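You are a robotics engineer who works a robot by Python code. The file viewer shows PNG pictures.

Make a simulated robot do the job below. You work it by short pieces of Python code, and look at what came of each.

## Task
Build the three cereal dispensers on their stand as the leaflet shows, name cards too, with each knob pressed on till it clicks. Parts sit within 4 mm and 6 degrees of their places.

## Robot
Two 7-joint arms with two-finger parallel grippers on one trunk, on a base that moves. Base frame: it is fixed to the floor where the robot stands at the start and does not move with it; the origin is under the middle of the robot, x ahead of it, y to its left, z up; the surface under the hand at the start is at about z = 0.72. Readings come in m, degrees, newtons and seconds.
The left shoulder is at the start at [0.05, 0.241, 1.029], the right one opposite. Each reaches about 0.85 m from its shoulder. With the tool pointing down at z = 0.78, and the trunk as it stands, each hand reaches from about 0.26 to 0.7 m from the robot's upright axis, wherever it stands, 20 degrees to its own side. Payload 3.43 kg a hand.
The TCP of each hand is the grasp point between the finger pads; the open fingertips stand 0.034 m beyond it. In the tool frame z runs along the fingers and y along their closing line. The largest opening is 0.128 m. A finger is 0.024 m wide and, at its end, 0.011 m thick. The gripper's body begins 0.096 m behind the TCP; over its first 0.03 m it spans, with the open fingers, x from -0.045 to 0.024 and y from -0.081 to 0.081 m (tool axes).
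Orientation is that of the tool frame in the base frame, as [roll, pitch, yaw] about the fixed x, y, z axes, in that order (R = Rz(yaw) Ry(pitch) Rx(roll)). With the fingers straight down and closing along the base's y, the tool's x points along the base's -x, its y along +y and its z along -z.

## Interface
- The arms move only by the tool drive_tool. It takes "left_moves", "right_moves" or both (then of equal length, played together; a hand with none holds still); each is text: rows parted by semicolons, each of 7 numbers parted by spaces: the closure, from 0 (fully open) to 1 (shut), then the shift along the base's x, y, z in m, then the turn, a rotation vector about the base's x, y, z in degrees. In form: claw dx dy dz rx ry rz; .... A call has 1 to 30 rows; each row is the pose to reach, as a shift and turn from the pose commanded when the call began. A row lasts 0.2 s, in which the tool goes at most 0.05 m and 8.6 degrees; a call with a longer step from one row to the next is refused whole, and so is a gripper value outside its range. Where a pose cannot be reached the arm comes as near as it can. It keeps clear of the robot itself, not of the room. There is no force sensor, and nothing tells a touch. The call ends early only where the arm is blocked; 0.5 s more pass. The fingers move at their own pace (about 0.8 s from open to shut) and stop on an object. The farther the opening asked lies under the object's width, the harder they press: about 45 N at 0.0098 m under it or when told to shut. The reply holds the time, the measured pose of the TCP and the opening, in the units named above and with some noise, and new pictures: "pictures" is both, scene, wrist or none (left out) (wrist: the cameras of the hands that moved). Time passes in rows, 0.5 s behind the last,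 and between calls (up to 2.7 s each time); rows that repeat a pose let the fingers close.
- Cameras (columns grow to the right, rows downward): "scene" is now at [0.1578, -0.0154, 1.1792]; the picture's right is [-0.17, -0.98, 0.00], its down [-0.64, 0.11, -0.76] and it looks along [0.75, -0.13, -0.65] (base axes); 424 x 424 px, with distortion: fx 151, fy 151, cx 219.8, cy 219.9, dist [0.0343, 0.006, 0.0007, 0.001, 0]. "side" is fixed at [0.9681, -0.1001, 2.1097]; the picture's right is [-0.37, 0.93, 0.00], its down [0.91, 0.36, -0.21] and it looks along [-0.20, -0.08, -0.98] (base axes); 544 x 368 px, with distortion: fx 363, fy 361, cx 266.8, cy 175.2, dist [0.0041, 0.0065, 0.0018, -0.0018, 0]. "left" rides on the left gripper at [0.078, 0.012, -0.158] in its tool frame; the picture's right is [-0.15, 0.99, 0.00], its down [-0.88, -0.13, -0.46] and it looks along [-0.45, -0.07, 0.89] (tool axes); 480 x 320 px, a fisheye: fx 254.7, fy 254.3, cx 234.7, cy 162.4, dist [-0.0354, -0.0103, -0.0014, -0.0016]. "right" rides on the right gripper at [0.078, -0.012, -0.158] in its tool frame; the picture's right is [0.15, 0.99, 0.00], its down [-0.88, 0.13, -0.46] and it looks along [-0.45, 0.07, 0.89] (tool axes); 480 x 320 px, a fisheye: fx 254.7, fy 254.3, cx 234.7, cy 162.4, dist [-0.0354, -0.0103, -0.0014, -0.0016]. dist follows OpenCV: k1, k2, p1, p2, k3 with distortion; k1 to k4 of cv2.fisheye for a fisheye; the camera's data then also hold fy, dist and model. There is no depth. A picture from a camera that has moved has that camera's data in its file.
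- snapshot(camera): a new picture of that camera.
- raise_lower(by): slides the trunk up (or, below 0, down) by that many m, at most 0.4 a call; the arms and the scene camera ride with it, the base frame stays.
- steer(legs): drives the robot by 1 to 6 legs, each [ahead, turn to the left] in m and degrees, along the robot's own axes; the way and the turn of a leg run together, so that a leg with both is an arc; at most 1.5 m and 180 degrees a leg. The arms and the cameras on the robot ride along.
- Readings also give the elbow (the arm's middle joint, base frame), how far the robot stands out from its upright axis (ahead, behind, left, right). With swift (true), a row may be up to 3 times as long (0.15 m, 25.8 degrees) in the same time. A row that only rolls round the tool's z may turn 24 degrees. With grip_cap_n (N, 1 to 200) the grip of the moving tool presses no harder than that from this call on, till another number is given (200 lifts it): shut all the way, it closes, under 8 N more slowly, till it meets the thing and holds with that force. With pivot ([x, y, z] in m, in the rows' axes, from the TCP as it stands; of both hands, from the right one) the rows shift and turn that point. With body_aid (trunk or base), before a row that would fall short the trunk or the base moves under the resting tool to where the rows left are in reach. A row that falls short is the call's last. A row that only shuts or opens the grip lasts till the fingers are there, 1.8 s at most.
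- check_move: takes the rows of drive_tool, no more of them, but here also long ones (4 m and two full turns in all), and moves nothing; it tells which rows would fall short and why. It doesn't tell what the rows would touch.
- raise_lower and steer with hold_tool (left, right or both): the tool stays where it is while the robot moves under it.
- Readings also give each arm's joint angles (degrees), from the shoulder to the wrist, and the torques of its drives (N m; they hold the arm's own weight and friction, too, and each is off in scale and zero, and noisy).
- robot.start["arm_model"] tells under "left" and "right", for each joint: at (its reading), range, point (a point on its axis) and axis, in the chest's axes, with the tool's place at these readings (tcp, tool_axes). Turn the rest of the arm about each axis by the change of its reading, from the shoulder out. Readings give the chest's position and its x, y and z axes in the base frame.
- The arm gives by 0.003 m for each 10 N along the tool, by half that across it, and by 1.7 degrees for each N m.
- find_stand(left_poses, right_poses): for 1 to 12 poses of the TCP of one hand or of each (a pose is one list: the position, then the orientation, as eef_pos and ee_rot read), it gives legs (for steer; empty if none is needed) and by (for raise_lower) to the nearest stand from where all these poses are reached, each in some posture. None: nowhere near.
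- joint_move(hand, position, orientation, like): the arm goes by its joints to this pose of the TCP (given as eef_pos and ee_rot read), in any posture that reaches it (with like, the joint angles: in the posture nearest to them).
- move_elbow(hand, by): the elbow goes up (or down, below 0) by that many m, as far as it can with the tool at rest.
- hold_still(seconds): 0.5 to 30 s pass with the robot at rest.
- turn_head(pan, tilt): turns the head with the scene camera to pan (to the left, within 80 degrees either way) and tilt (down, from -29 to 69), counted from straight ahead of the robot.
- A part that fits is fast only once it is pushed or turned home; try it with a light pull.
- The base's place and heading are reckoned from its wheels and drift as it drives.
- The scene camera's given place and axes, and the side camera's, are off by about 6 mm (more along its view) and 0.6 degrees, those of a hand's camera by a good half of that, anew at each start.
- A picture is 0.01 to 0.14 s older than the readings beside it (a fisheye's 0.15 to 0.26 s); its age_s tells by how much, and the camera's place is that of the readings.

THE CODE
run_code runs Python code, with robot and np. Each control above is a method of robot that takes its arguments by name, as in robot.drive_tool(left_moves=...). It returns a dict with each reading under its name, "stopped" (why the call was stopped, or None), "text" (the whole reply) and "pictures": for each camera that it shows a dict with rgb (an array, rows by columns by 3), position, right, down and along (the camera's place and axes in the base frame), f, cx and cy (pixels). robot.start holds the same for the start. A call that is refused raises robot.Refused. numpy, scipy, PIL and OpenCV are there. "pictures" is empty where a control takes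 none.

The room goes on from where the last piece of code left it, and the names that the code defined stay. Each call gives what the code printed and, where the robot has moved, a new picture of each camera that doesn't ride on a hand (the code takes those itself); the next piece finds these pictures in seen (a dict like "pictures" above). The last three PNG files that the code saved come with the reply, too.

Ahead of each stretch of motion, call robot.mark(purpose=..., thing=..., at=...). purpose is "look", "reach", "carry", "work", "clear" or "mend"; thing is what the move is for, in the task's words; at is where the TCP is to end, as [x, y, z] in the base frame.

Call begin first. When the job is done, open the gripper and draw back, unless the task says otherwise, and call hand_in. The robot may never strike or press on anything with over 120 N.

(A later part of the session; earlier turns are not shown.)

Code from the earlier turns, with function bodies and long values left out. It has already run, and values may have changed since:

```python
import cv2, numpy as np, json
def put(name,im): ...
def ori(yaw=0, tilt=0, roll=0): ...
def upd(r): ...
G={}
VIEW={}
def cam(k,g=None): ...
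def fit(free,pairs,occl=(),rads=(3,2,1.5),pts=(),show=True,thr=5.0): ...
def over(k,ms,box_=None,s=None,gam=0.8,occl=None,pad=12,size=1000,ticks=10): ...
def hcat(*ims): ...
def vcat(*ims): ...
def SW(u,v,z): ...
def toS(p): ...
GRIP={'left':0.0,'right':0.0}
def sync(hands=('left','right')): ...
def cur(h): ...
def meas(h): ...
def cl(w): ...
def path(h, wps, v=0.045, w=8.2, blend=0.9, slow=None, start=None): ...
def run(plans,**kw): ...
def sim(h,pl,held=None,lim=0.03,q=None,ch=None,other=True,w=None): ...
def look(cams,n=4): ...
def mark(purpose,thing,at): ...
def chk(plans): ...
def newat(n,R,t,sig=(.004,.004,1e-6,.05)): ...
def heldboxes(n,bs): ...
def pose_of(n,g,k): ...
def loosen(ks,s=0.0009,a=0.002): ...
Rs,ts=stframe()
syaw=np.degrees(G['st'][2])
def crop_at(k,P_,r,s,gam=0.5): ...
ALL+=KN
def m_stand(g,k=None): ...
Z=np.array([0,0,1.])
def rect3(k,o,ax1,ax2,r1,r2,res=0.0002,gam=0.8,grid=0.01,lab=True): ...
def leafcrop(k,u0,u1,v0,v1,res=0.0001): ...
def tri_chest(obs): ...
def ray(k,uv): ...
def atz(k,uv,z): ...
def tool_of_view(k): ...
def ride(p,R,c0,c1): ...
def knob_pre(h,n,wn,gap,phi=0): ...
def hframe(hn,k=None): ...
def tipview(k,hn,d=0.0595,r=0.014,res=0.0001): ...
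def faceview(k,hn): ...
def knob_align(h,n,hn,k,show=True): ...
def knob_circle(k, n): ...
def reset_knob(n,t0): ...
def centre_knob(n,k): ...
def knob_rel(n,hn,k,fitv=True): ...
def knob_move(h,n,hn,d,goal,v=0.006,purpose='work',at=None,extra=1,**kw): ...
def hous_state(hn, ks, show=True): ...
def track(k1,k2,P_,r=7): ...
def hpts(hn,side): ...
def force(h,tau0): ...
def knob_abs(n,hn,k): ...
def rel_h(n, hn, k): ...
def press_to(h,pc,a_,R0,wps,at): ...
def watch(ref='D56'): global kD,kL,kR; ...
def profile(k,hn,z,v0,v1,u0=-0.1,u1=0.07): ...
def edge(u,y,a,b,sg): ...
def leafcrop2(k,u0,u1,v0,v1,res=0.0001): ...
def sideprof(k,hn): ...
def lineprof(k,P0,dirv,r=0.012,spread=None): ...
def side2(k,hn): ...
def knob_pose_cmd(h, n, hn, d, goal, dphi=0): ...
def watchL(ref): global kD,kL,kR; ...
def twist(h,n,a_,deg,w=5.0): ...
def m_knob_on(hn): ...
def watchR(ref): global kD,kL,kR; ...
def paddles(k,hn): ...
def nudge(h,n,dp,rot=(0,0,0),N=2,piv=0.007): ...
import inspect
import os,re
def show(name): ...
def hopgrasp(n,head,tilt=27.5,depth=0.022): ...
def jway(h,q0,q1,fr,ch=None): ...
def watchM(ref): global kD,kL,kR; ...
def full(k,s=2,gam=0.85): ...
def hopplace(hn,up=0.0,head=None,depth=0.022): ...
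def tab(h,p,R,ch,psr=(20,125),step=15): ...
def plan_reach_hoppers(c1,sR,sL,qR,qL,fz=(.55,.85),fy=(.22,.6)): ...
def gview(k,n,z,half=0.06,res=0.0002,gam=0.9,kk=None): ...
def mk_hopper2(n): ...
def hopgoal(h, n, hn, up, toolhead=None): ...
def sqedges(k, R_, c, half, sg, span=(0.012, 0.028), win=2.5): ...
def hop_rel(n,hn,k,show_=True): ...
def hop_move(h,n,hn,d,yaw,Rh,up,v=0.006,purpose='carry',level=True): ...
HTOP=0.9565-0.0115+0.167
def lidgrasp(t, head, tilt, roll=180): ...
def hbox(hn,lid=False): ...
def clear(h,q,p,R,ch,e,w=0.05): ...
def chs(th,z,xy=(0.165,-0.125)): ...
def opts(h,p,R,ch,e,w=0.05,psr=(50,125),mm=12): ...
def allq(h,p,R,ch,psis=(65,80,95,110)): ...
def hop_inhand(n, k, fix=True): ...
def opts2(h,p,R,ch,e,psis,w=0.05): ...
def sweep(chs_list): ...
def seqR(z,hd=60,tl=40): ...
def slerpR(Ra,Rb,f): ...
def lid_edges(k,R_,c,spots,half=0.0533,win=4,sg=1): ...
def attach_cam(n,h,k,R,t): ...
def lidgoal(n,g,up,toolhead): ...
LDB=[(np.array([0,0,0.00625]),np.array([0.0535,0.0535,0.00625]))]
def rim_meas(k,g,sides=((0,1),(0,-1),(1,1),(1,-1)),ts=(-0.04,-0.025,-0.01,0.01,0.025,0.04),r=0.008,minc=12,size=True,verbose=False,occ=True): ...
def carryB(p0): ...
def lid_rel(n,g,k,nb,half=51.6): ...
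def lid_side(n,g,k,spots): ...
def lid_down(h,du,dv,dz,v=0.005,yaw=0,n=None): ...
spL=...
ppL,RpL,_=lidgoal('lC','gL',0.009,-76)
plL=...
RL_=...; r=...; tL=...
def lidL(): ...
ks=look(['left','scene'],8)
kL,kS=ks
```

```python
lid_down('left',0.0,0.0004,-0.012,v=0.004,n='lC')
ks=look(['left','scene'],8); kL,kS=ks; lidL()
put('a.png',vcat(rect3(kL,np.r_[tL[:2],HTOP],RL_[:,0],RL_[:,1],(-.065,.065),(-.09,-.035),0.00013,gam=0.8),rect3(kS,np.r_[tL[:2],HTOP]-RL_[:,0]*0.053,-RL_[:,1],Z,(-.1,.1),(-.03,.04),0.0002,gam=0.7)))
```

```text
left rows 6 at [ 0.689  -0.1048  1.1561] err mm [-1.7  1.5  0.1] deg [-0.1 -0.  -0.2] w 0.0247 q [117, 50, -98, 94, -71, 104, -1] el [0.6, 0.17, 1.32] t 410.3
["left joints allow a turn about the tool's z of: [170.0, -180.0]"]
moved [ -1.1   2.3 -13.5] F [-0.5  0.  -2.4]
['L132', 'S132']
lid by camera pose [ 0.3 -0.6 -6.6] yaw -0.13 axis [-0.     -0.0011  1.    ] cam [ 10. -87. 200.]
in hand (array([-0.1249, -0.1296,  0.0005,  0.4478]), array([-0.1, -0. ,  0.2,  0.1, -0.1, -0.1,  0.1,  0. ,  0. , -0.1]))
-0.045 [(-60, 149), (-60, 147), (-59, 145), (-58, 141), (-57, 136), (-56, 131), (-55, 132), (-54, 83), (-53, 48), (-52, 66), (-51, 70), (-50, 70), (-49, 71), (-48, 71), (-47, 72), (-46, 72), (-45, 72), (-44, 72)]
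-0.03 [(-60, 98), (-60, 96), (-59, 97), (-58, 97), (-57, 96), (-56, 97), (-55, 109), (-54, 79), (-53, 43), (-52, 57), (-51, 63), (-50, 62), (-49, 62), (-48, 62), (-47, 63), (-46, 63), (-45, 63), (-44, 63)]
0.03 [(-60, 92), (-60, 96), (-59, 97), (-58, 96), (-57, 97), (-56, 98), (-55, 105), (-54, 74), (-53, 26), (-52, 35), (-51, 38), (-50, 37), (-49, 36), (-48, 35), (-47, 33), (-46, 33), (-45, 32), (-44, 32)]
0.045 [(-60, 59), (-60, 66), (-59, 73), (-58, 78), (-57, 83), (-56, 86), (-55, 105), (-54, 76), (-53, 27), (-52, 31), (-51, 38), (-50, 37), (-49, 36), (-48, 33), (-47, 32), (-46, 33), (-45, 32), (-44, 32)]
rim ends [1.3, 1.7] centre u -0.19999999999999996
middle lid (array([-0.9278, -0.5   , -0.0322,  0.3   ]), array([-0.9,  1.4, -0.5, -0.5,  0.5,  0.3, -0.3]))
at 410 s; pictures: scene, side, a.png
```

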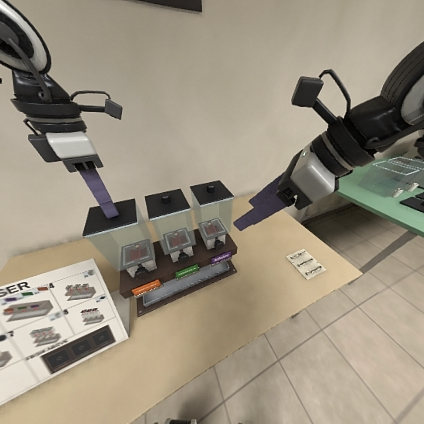

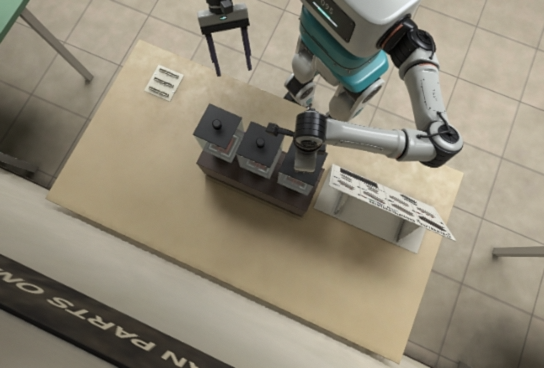

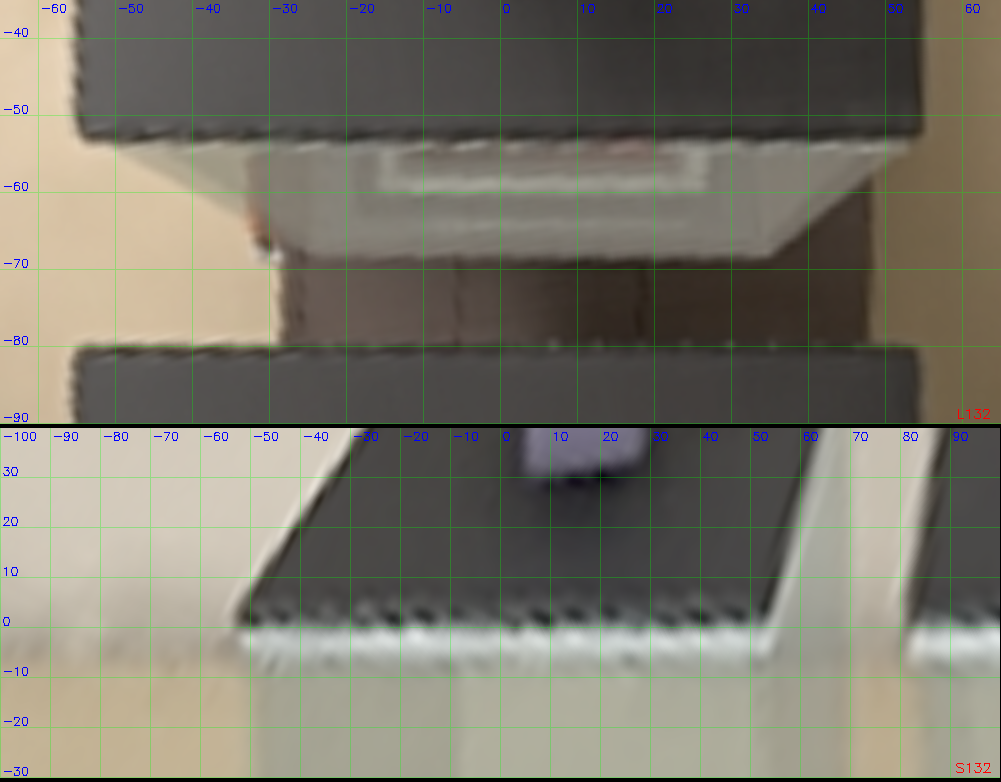

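```python
newat('lC',RL_,np.r_[tL[:2],HTOP-0.0065],sig=(.001,.001,.001,.01))
p0,R0=cur('left'); g0=GRIP['left']; wo=cl(0.055); GRIP['left']=wo; pE=np.array([0.62,0.05,1.17]); RE=ori(-70,12,180)
plL=[(p0,R0,wo)]+path('left',[(p0+Z*0.03+R0[:,0]*-0.008,ori(-75,2,180),None,0.02),(p0+np.array([-0.025,0.07,0.035]),ori(-73,9,180),None,0.035),(pE,RE,cl(0.08),0.04)],blend=0.6); GRIP['left']=g0; plL.append(plL[-1])
q=sim('left',plL,lim=0.05)
if chk({'left':plL}):
    mark('clear','lid',pE); r=run({'left':plL})
    ks=look(['left','right','scene','side'],10); kL,kR,kS,kD=ks; loosen([kL,kR])
    put('a.png',crop_at(kS,pose_of('gM',G,None)[1]+Z*0.0,85,6,0.8)); put('b.png',crop_at(kD,pose_of('gM',G,None)[1]+Z*0.08,75,6,0.8)); put('c.png',vcat(full(kL,2,0.75),full(kR,2,0.75)))
```

```text
left n 10 ikerr 0.0000@9 margin 6 j6@9 qend [125, 90, -88, 122, -68, 109, -3] el [0.49, 0.32, 1.24] | finger-lC 3@0, finger-gL 14@0
   max step [2, 8, 2, 6, 1, 2, 1] min [117, 50, -99, 94, -71, 103, -3] max [127, 90, -88, 122, -68, 109, -1]
check: every row is in reach
left rows 10 at [0.6213 0.0491 1.1709] err mm [ 1.3 -0.9  0.9] deg [ 0.4 -0.  -0.1] w 0.0798 q [124, 90, -88, 122, -68, 109, -3] el [0.49, 0.33, 1.25] t 413.0
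["left joints allow a turn about the tool's z of: [160.0, -170.0]"]
['L133', 'R133', 'S133', 'D133']
at 413 s; pictures: scene, side, a.png, b.png, c.png
```

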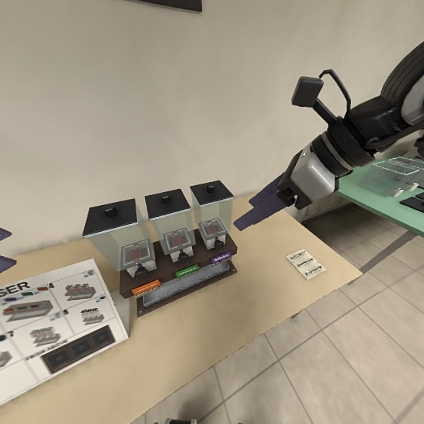

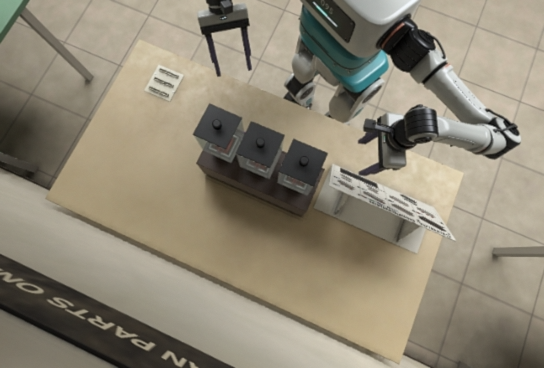

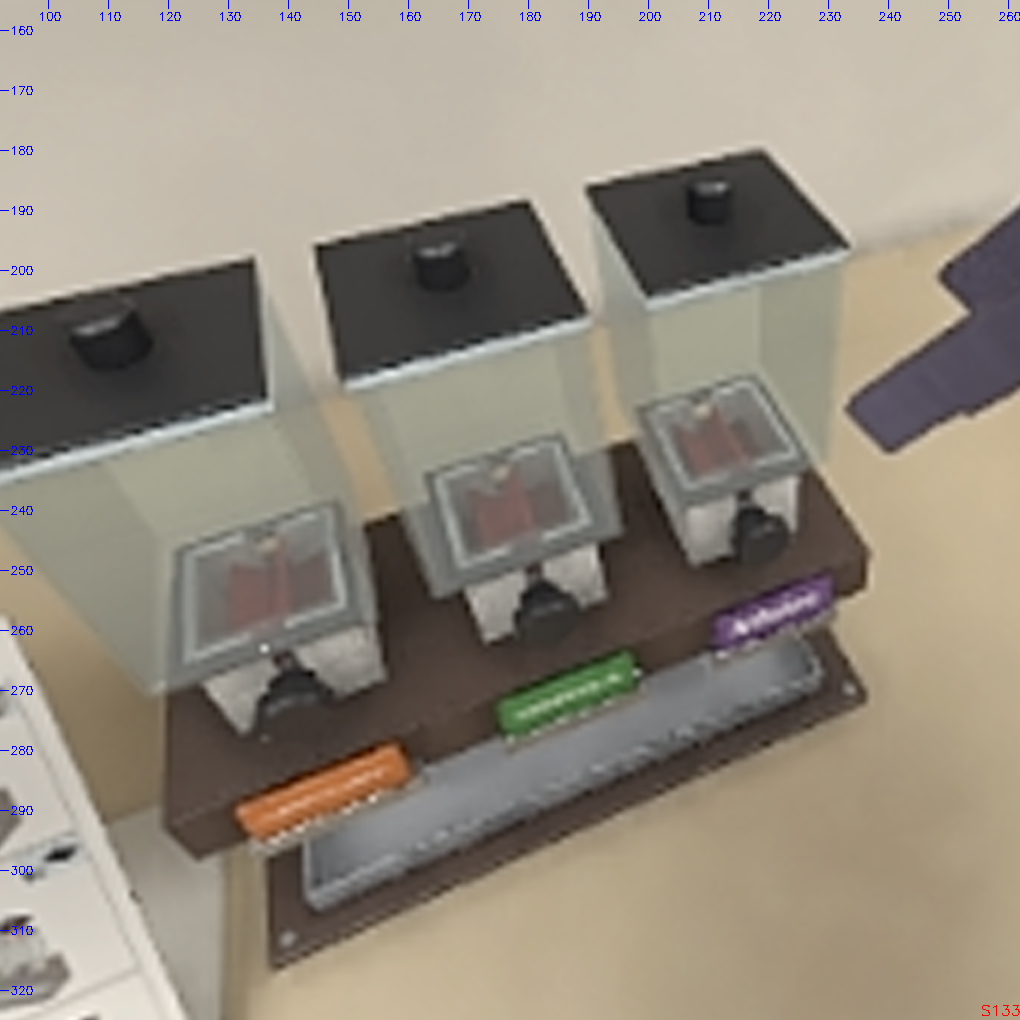

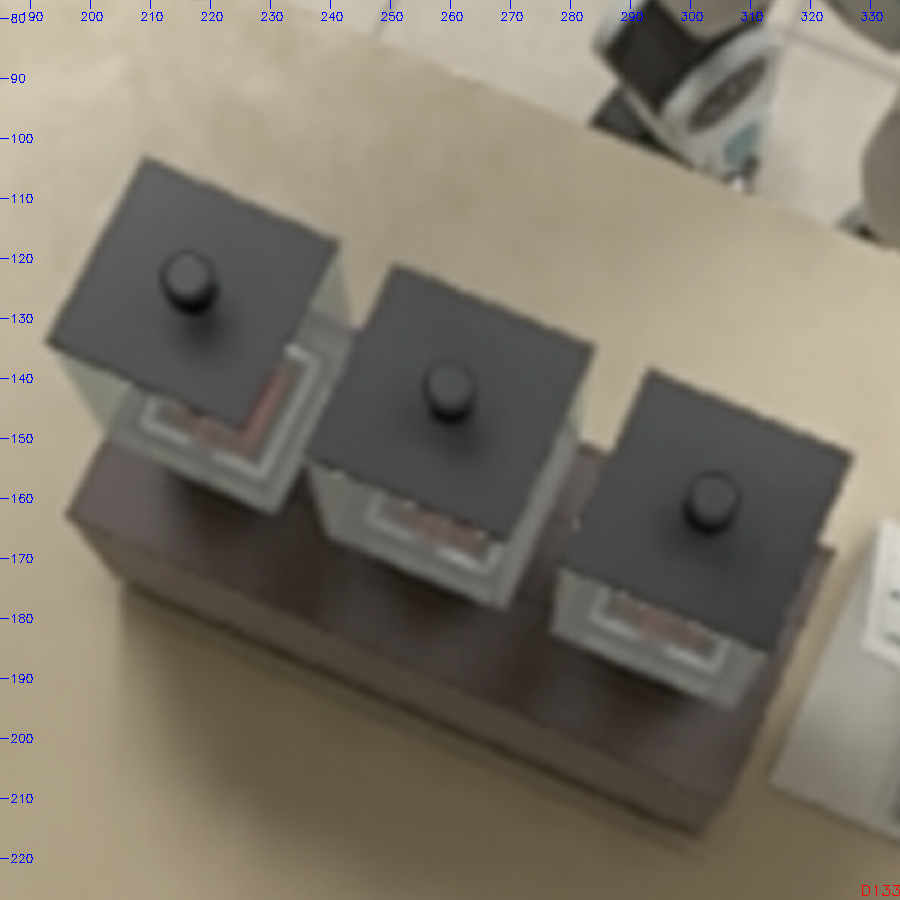

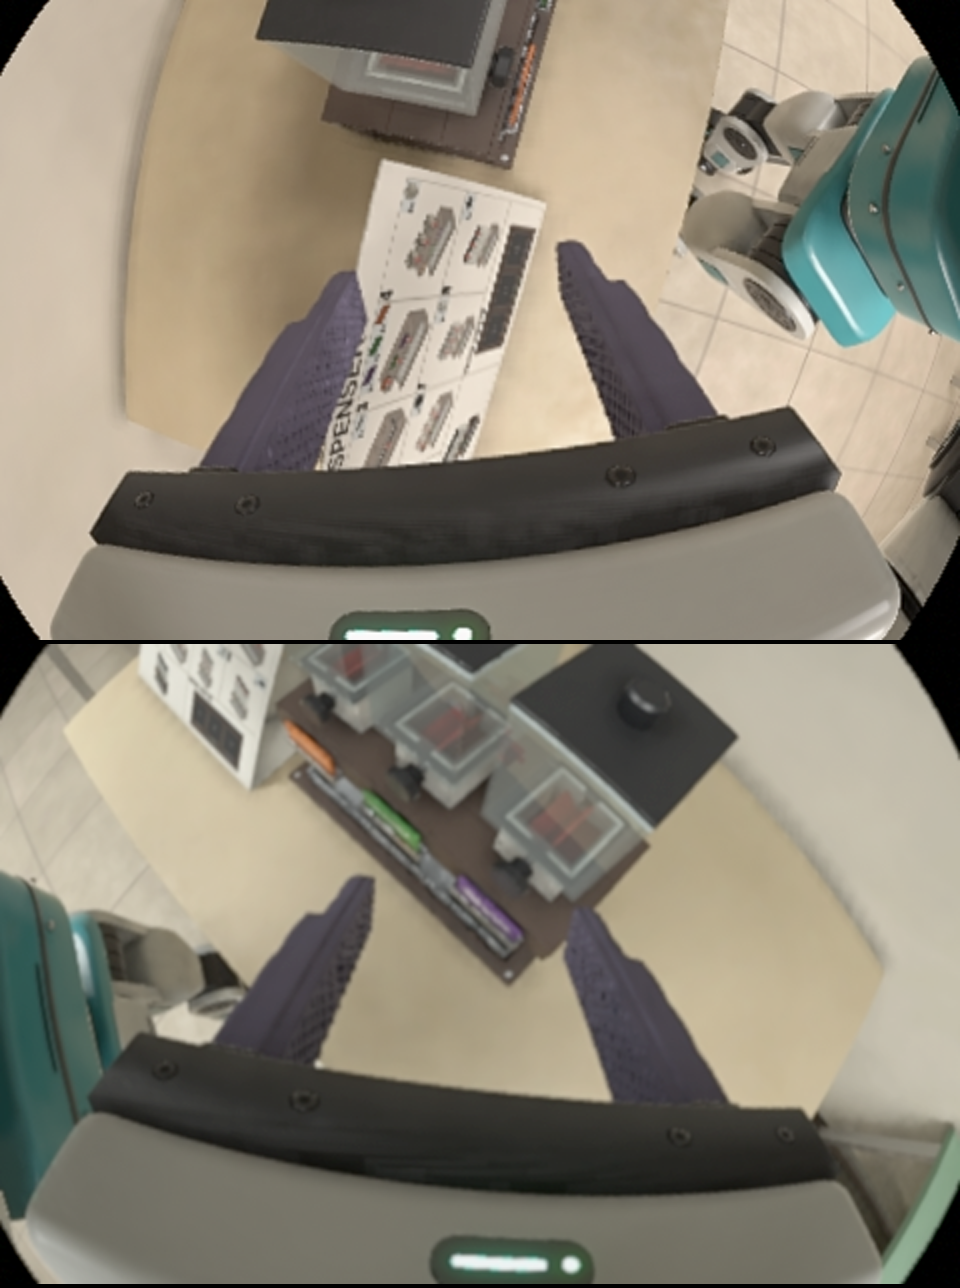

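```python
E=fit(['v_'+kS,'v_'+kR,'v_'+kL],[(k,m) for k in(kS,kR,kL) for m in('stand','hA','hB','hC')],ALL,rads=(2.5,1.5),show=False)
for n in('tray','cO','cG','cP','hC','hA','hB','gL','gM','gF'):
    R_,t_=pose_of(n,G,None); print(n,(toS(t_)*1000).round(1),'yaw',round((np.degrees(np.arctan2(R_[1,0],R_[0,0]))-syaw+45)%90-45,2))
al=[(ax,s,t) for ax in(0,1) for s in(1,-1) for t in(-0.04,-0.015,0.015,0.04)]
for n,v in(('lC',0.1348),('lA',0),('lB',-0.1348)):
    c=SW(0.0761,v,HTOP+0.004); x,res=lid_edges(kD,Rs,c,al,win=5); print(n,'rel. its hole (mm)',x[:2].round(1),'yaw',np.degrees(x[2]).round(2),'resid',np.abs(res).mean().round(2))
print('holders',G['hld'],'cards',G['cad'],'tray',G['trd'],'stand',G['std'])
put('a.png',vcat(over(kS,['tray','cO','cG','cP'],s=7,occl=ALL),over(kR,['tray','cO','cG','cP'],s=4,occl=ALL)))
put('b.png',rect3('R99',SW(0,0,0.86),-Rs[:,1],Z,(-.2,.2),(-.05,.11),0.0003,gam=0.8))
put('c.png',leafcrop('L101',0.0,0.42,0.1,0.30,0.0003).astype(np.uint8))
```

```text
tray [ 54.9   0.2 730.4] yaw -0.03
cO [ -7.  135.2 878.9] yaw 0.01
cG [ -7.    0.2 878.9] yaw 0.01
cP [  -6.4 -135.   879. ] yaw 0.0
hC [ 76.5 134.  851.8] yaw -0.17
hA [ 75.9  -0.7 852.1] yaw 0.06
hB [  76.  -135.2  852.1] yaw -0.14
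gL [ 74.1 133.6 945. ] yaw 0.31
gM [ 74.1  -0.6 945. ] yaw -0.13
gF [  74.5 -135.3  945. ] yaw -1.01
lC rel. its hole (mm) [-2.3 -1.2] yaw 0.23 resid 0.37
lA rel. its hole (mm) [-1.5  0.6] yaw 0.53 resid 0.29
lB rel. its hole (mm) [-1.3 -0.1] yaw -0.66 resid 0.25
holders [0.013  0.0448 0.8355 0.8497 0.1352] cards [0.0018 0.0399 0.0403 0.004 ] tray [0.179  0.0585 0.0218] stand [ 0.8811  0.209   0.1639  0.838  -0.0229  0.7294]
at 413 s; pictures: a.png, b.png, c.png
```

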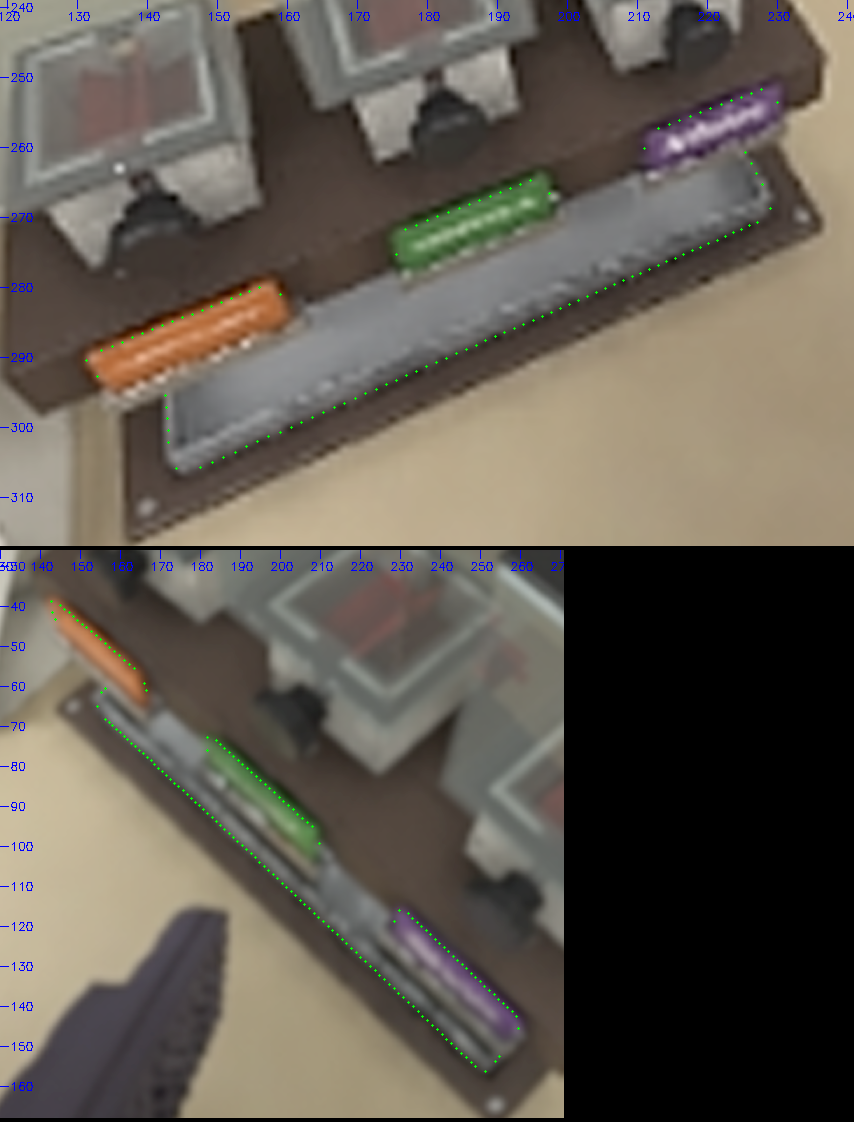

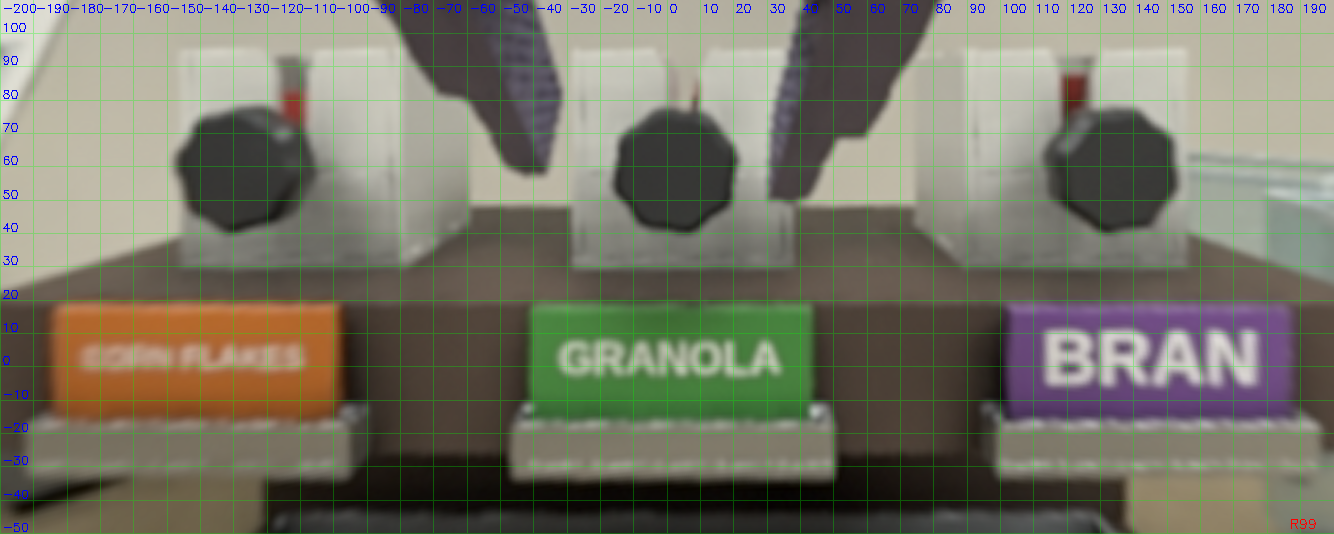

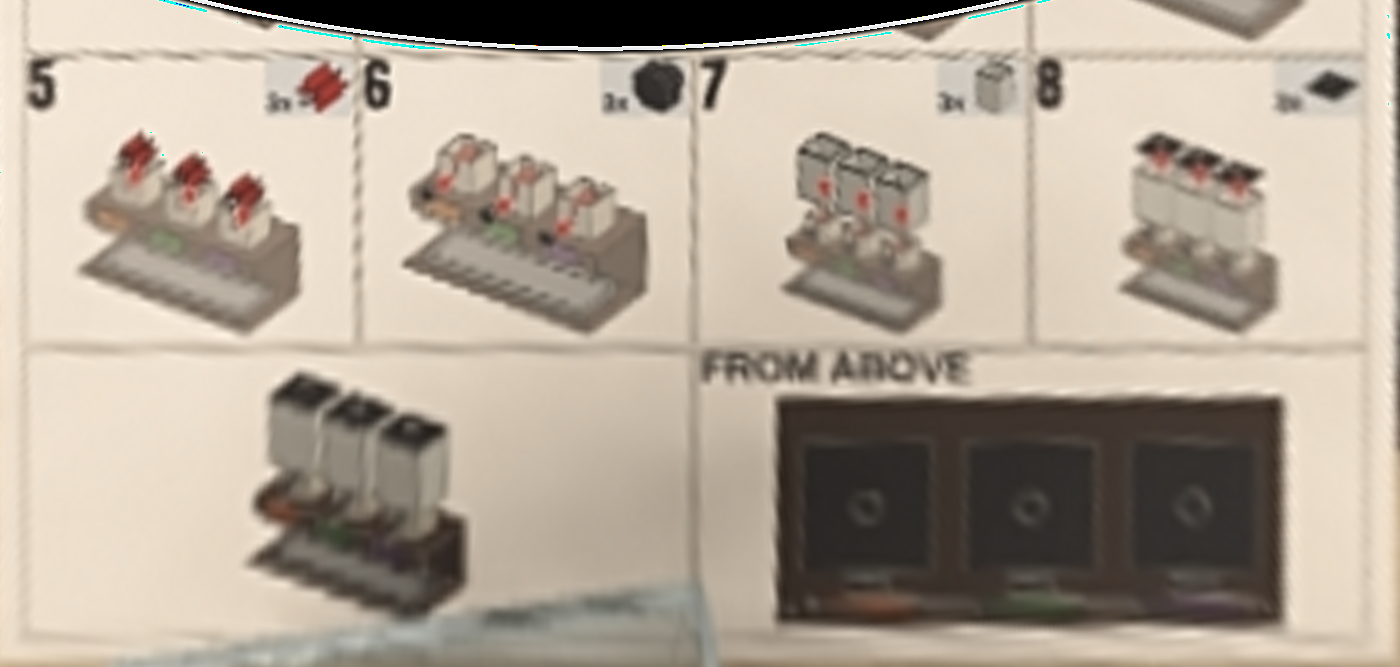

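```python
put('a.png',vcat(full('L99',2.6,0.55)[::-1,::-1][480:].copy(),full('R99',2.6,0.55)[::-1,::-1][560:].copy()))
put('b.png',vcat(rect3('S99',SW(0,0,0.7294),-Rs[:,1],Rs[:,0],(-.23,.23),(-.04,.14),0.0004,gam=0.55),rect3('L124',SW(0,0,0.7294),-Rs[:,1],Rs[:,0],(-.23,.23),(-.04,.18),0.0004,gam=0.55)))
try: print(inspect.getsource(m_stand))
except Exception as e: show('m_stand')
print(sorted(VIEW,key=lambda k:int(re.sub(r'\D','',k) or 0))[:70])
```

```text
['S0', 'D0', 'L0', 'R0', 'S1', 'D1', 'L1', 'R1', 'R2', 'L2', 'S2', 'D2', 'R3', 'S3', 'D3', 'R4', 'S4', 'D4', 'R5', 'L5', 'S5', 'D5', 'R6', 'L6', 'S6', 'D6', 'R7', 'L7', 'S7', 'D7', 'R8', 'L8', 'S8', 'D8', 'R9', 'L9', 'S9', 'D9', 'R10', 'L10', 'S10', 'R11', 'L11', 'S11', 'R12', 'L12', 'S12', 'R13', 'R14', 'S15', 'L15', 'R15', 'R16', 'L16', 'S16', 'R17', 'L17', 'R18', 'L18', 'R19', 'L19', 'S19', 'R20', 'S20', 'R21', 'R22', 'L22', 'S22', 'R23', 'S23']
at 413 s; pictures: a.png, b.png
```

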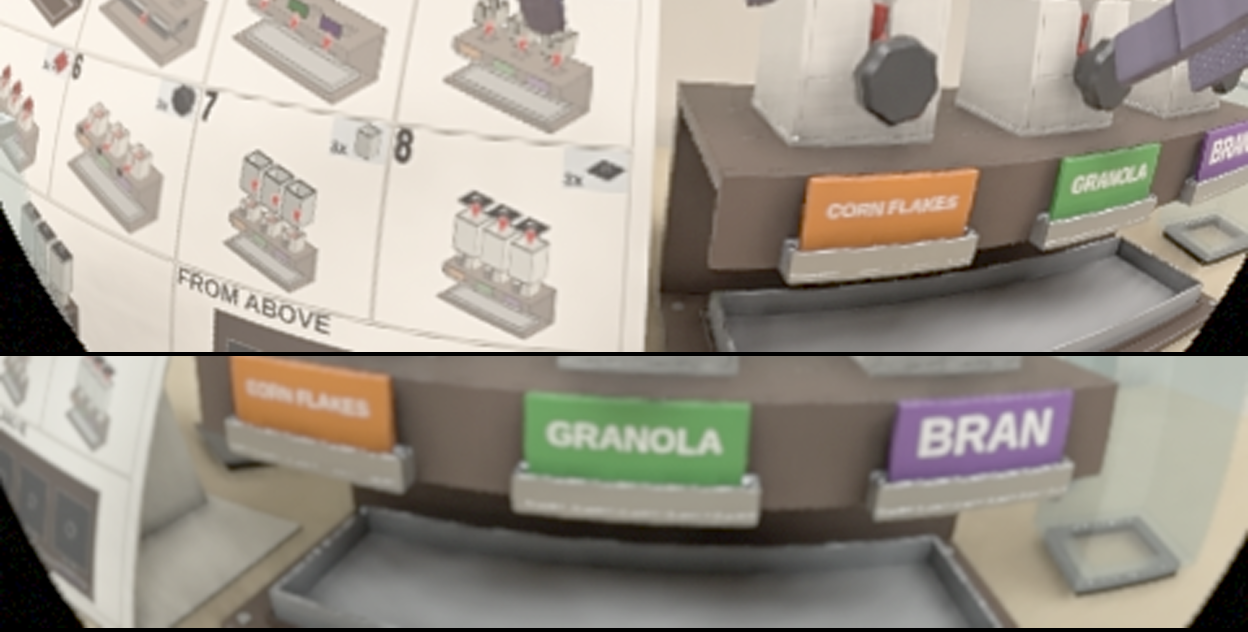

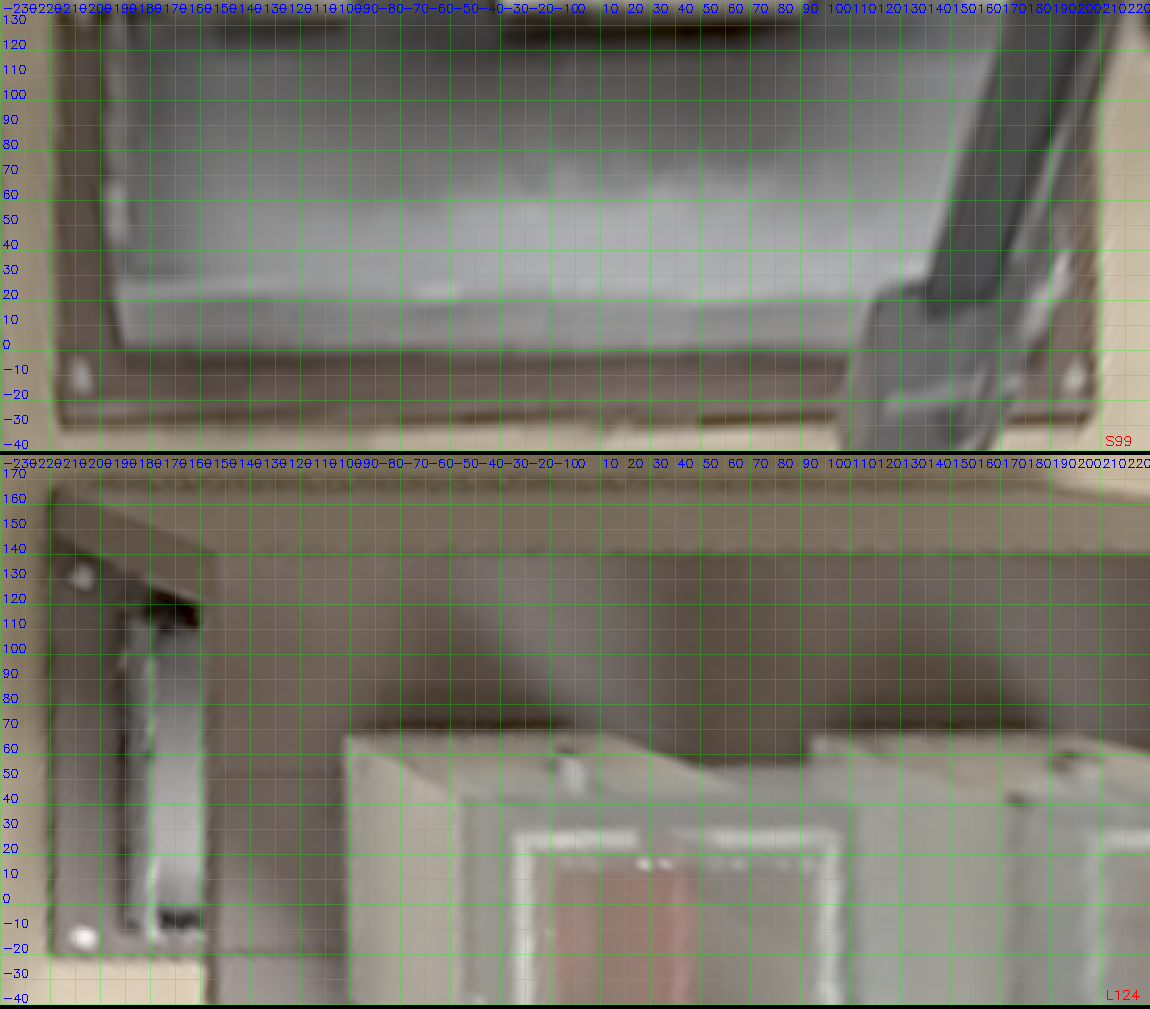

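Request:
hand_in()

```text
Handed in.
```

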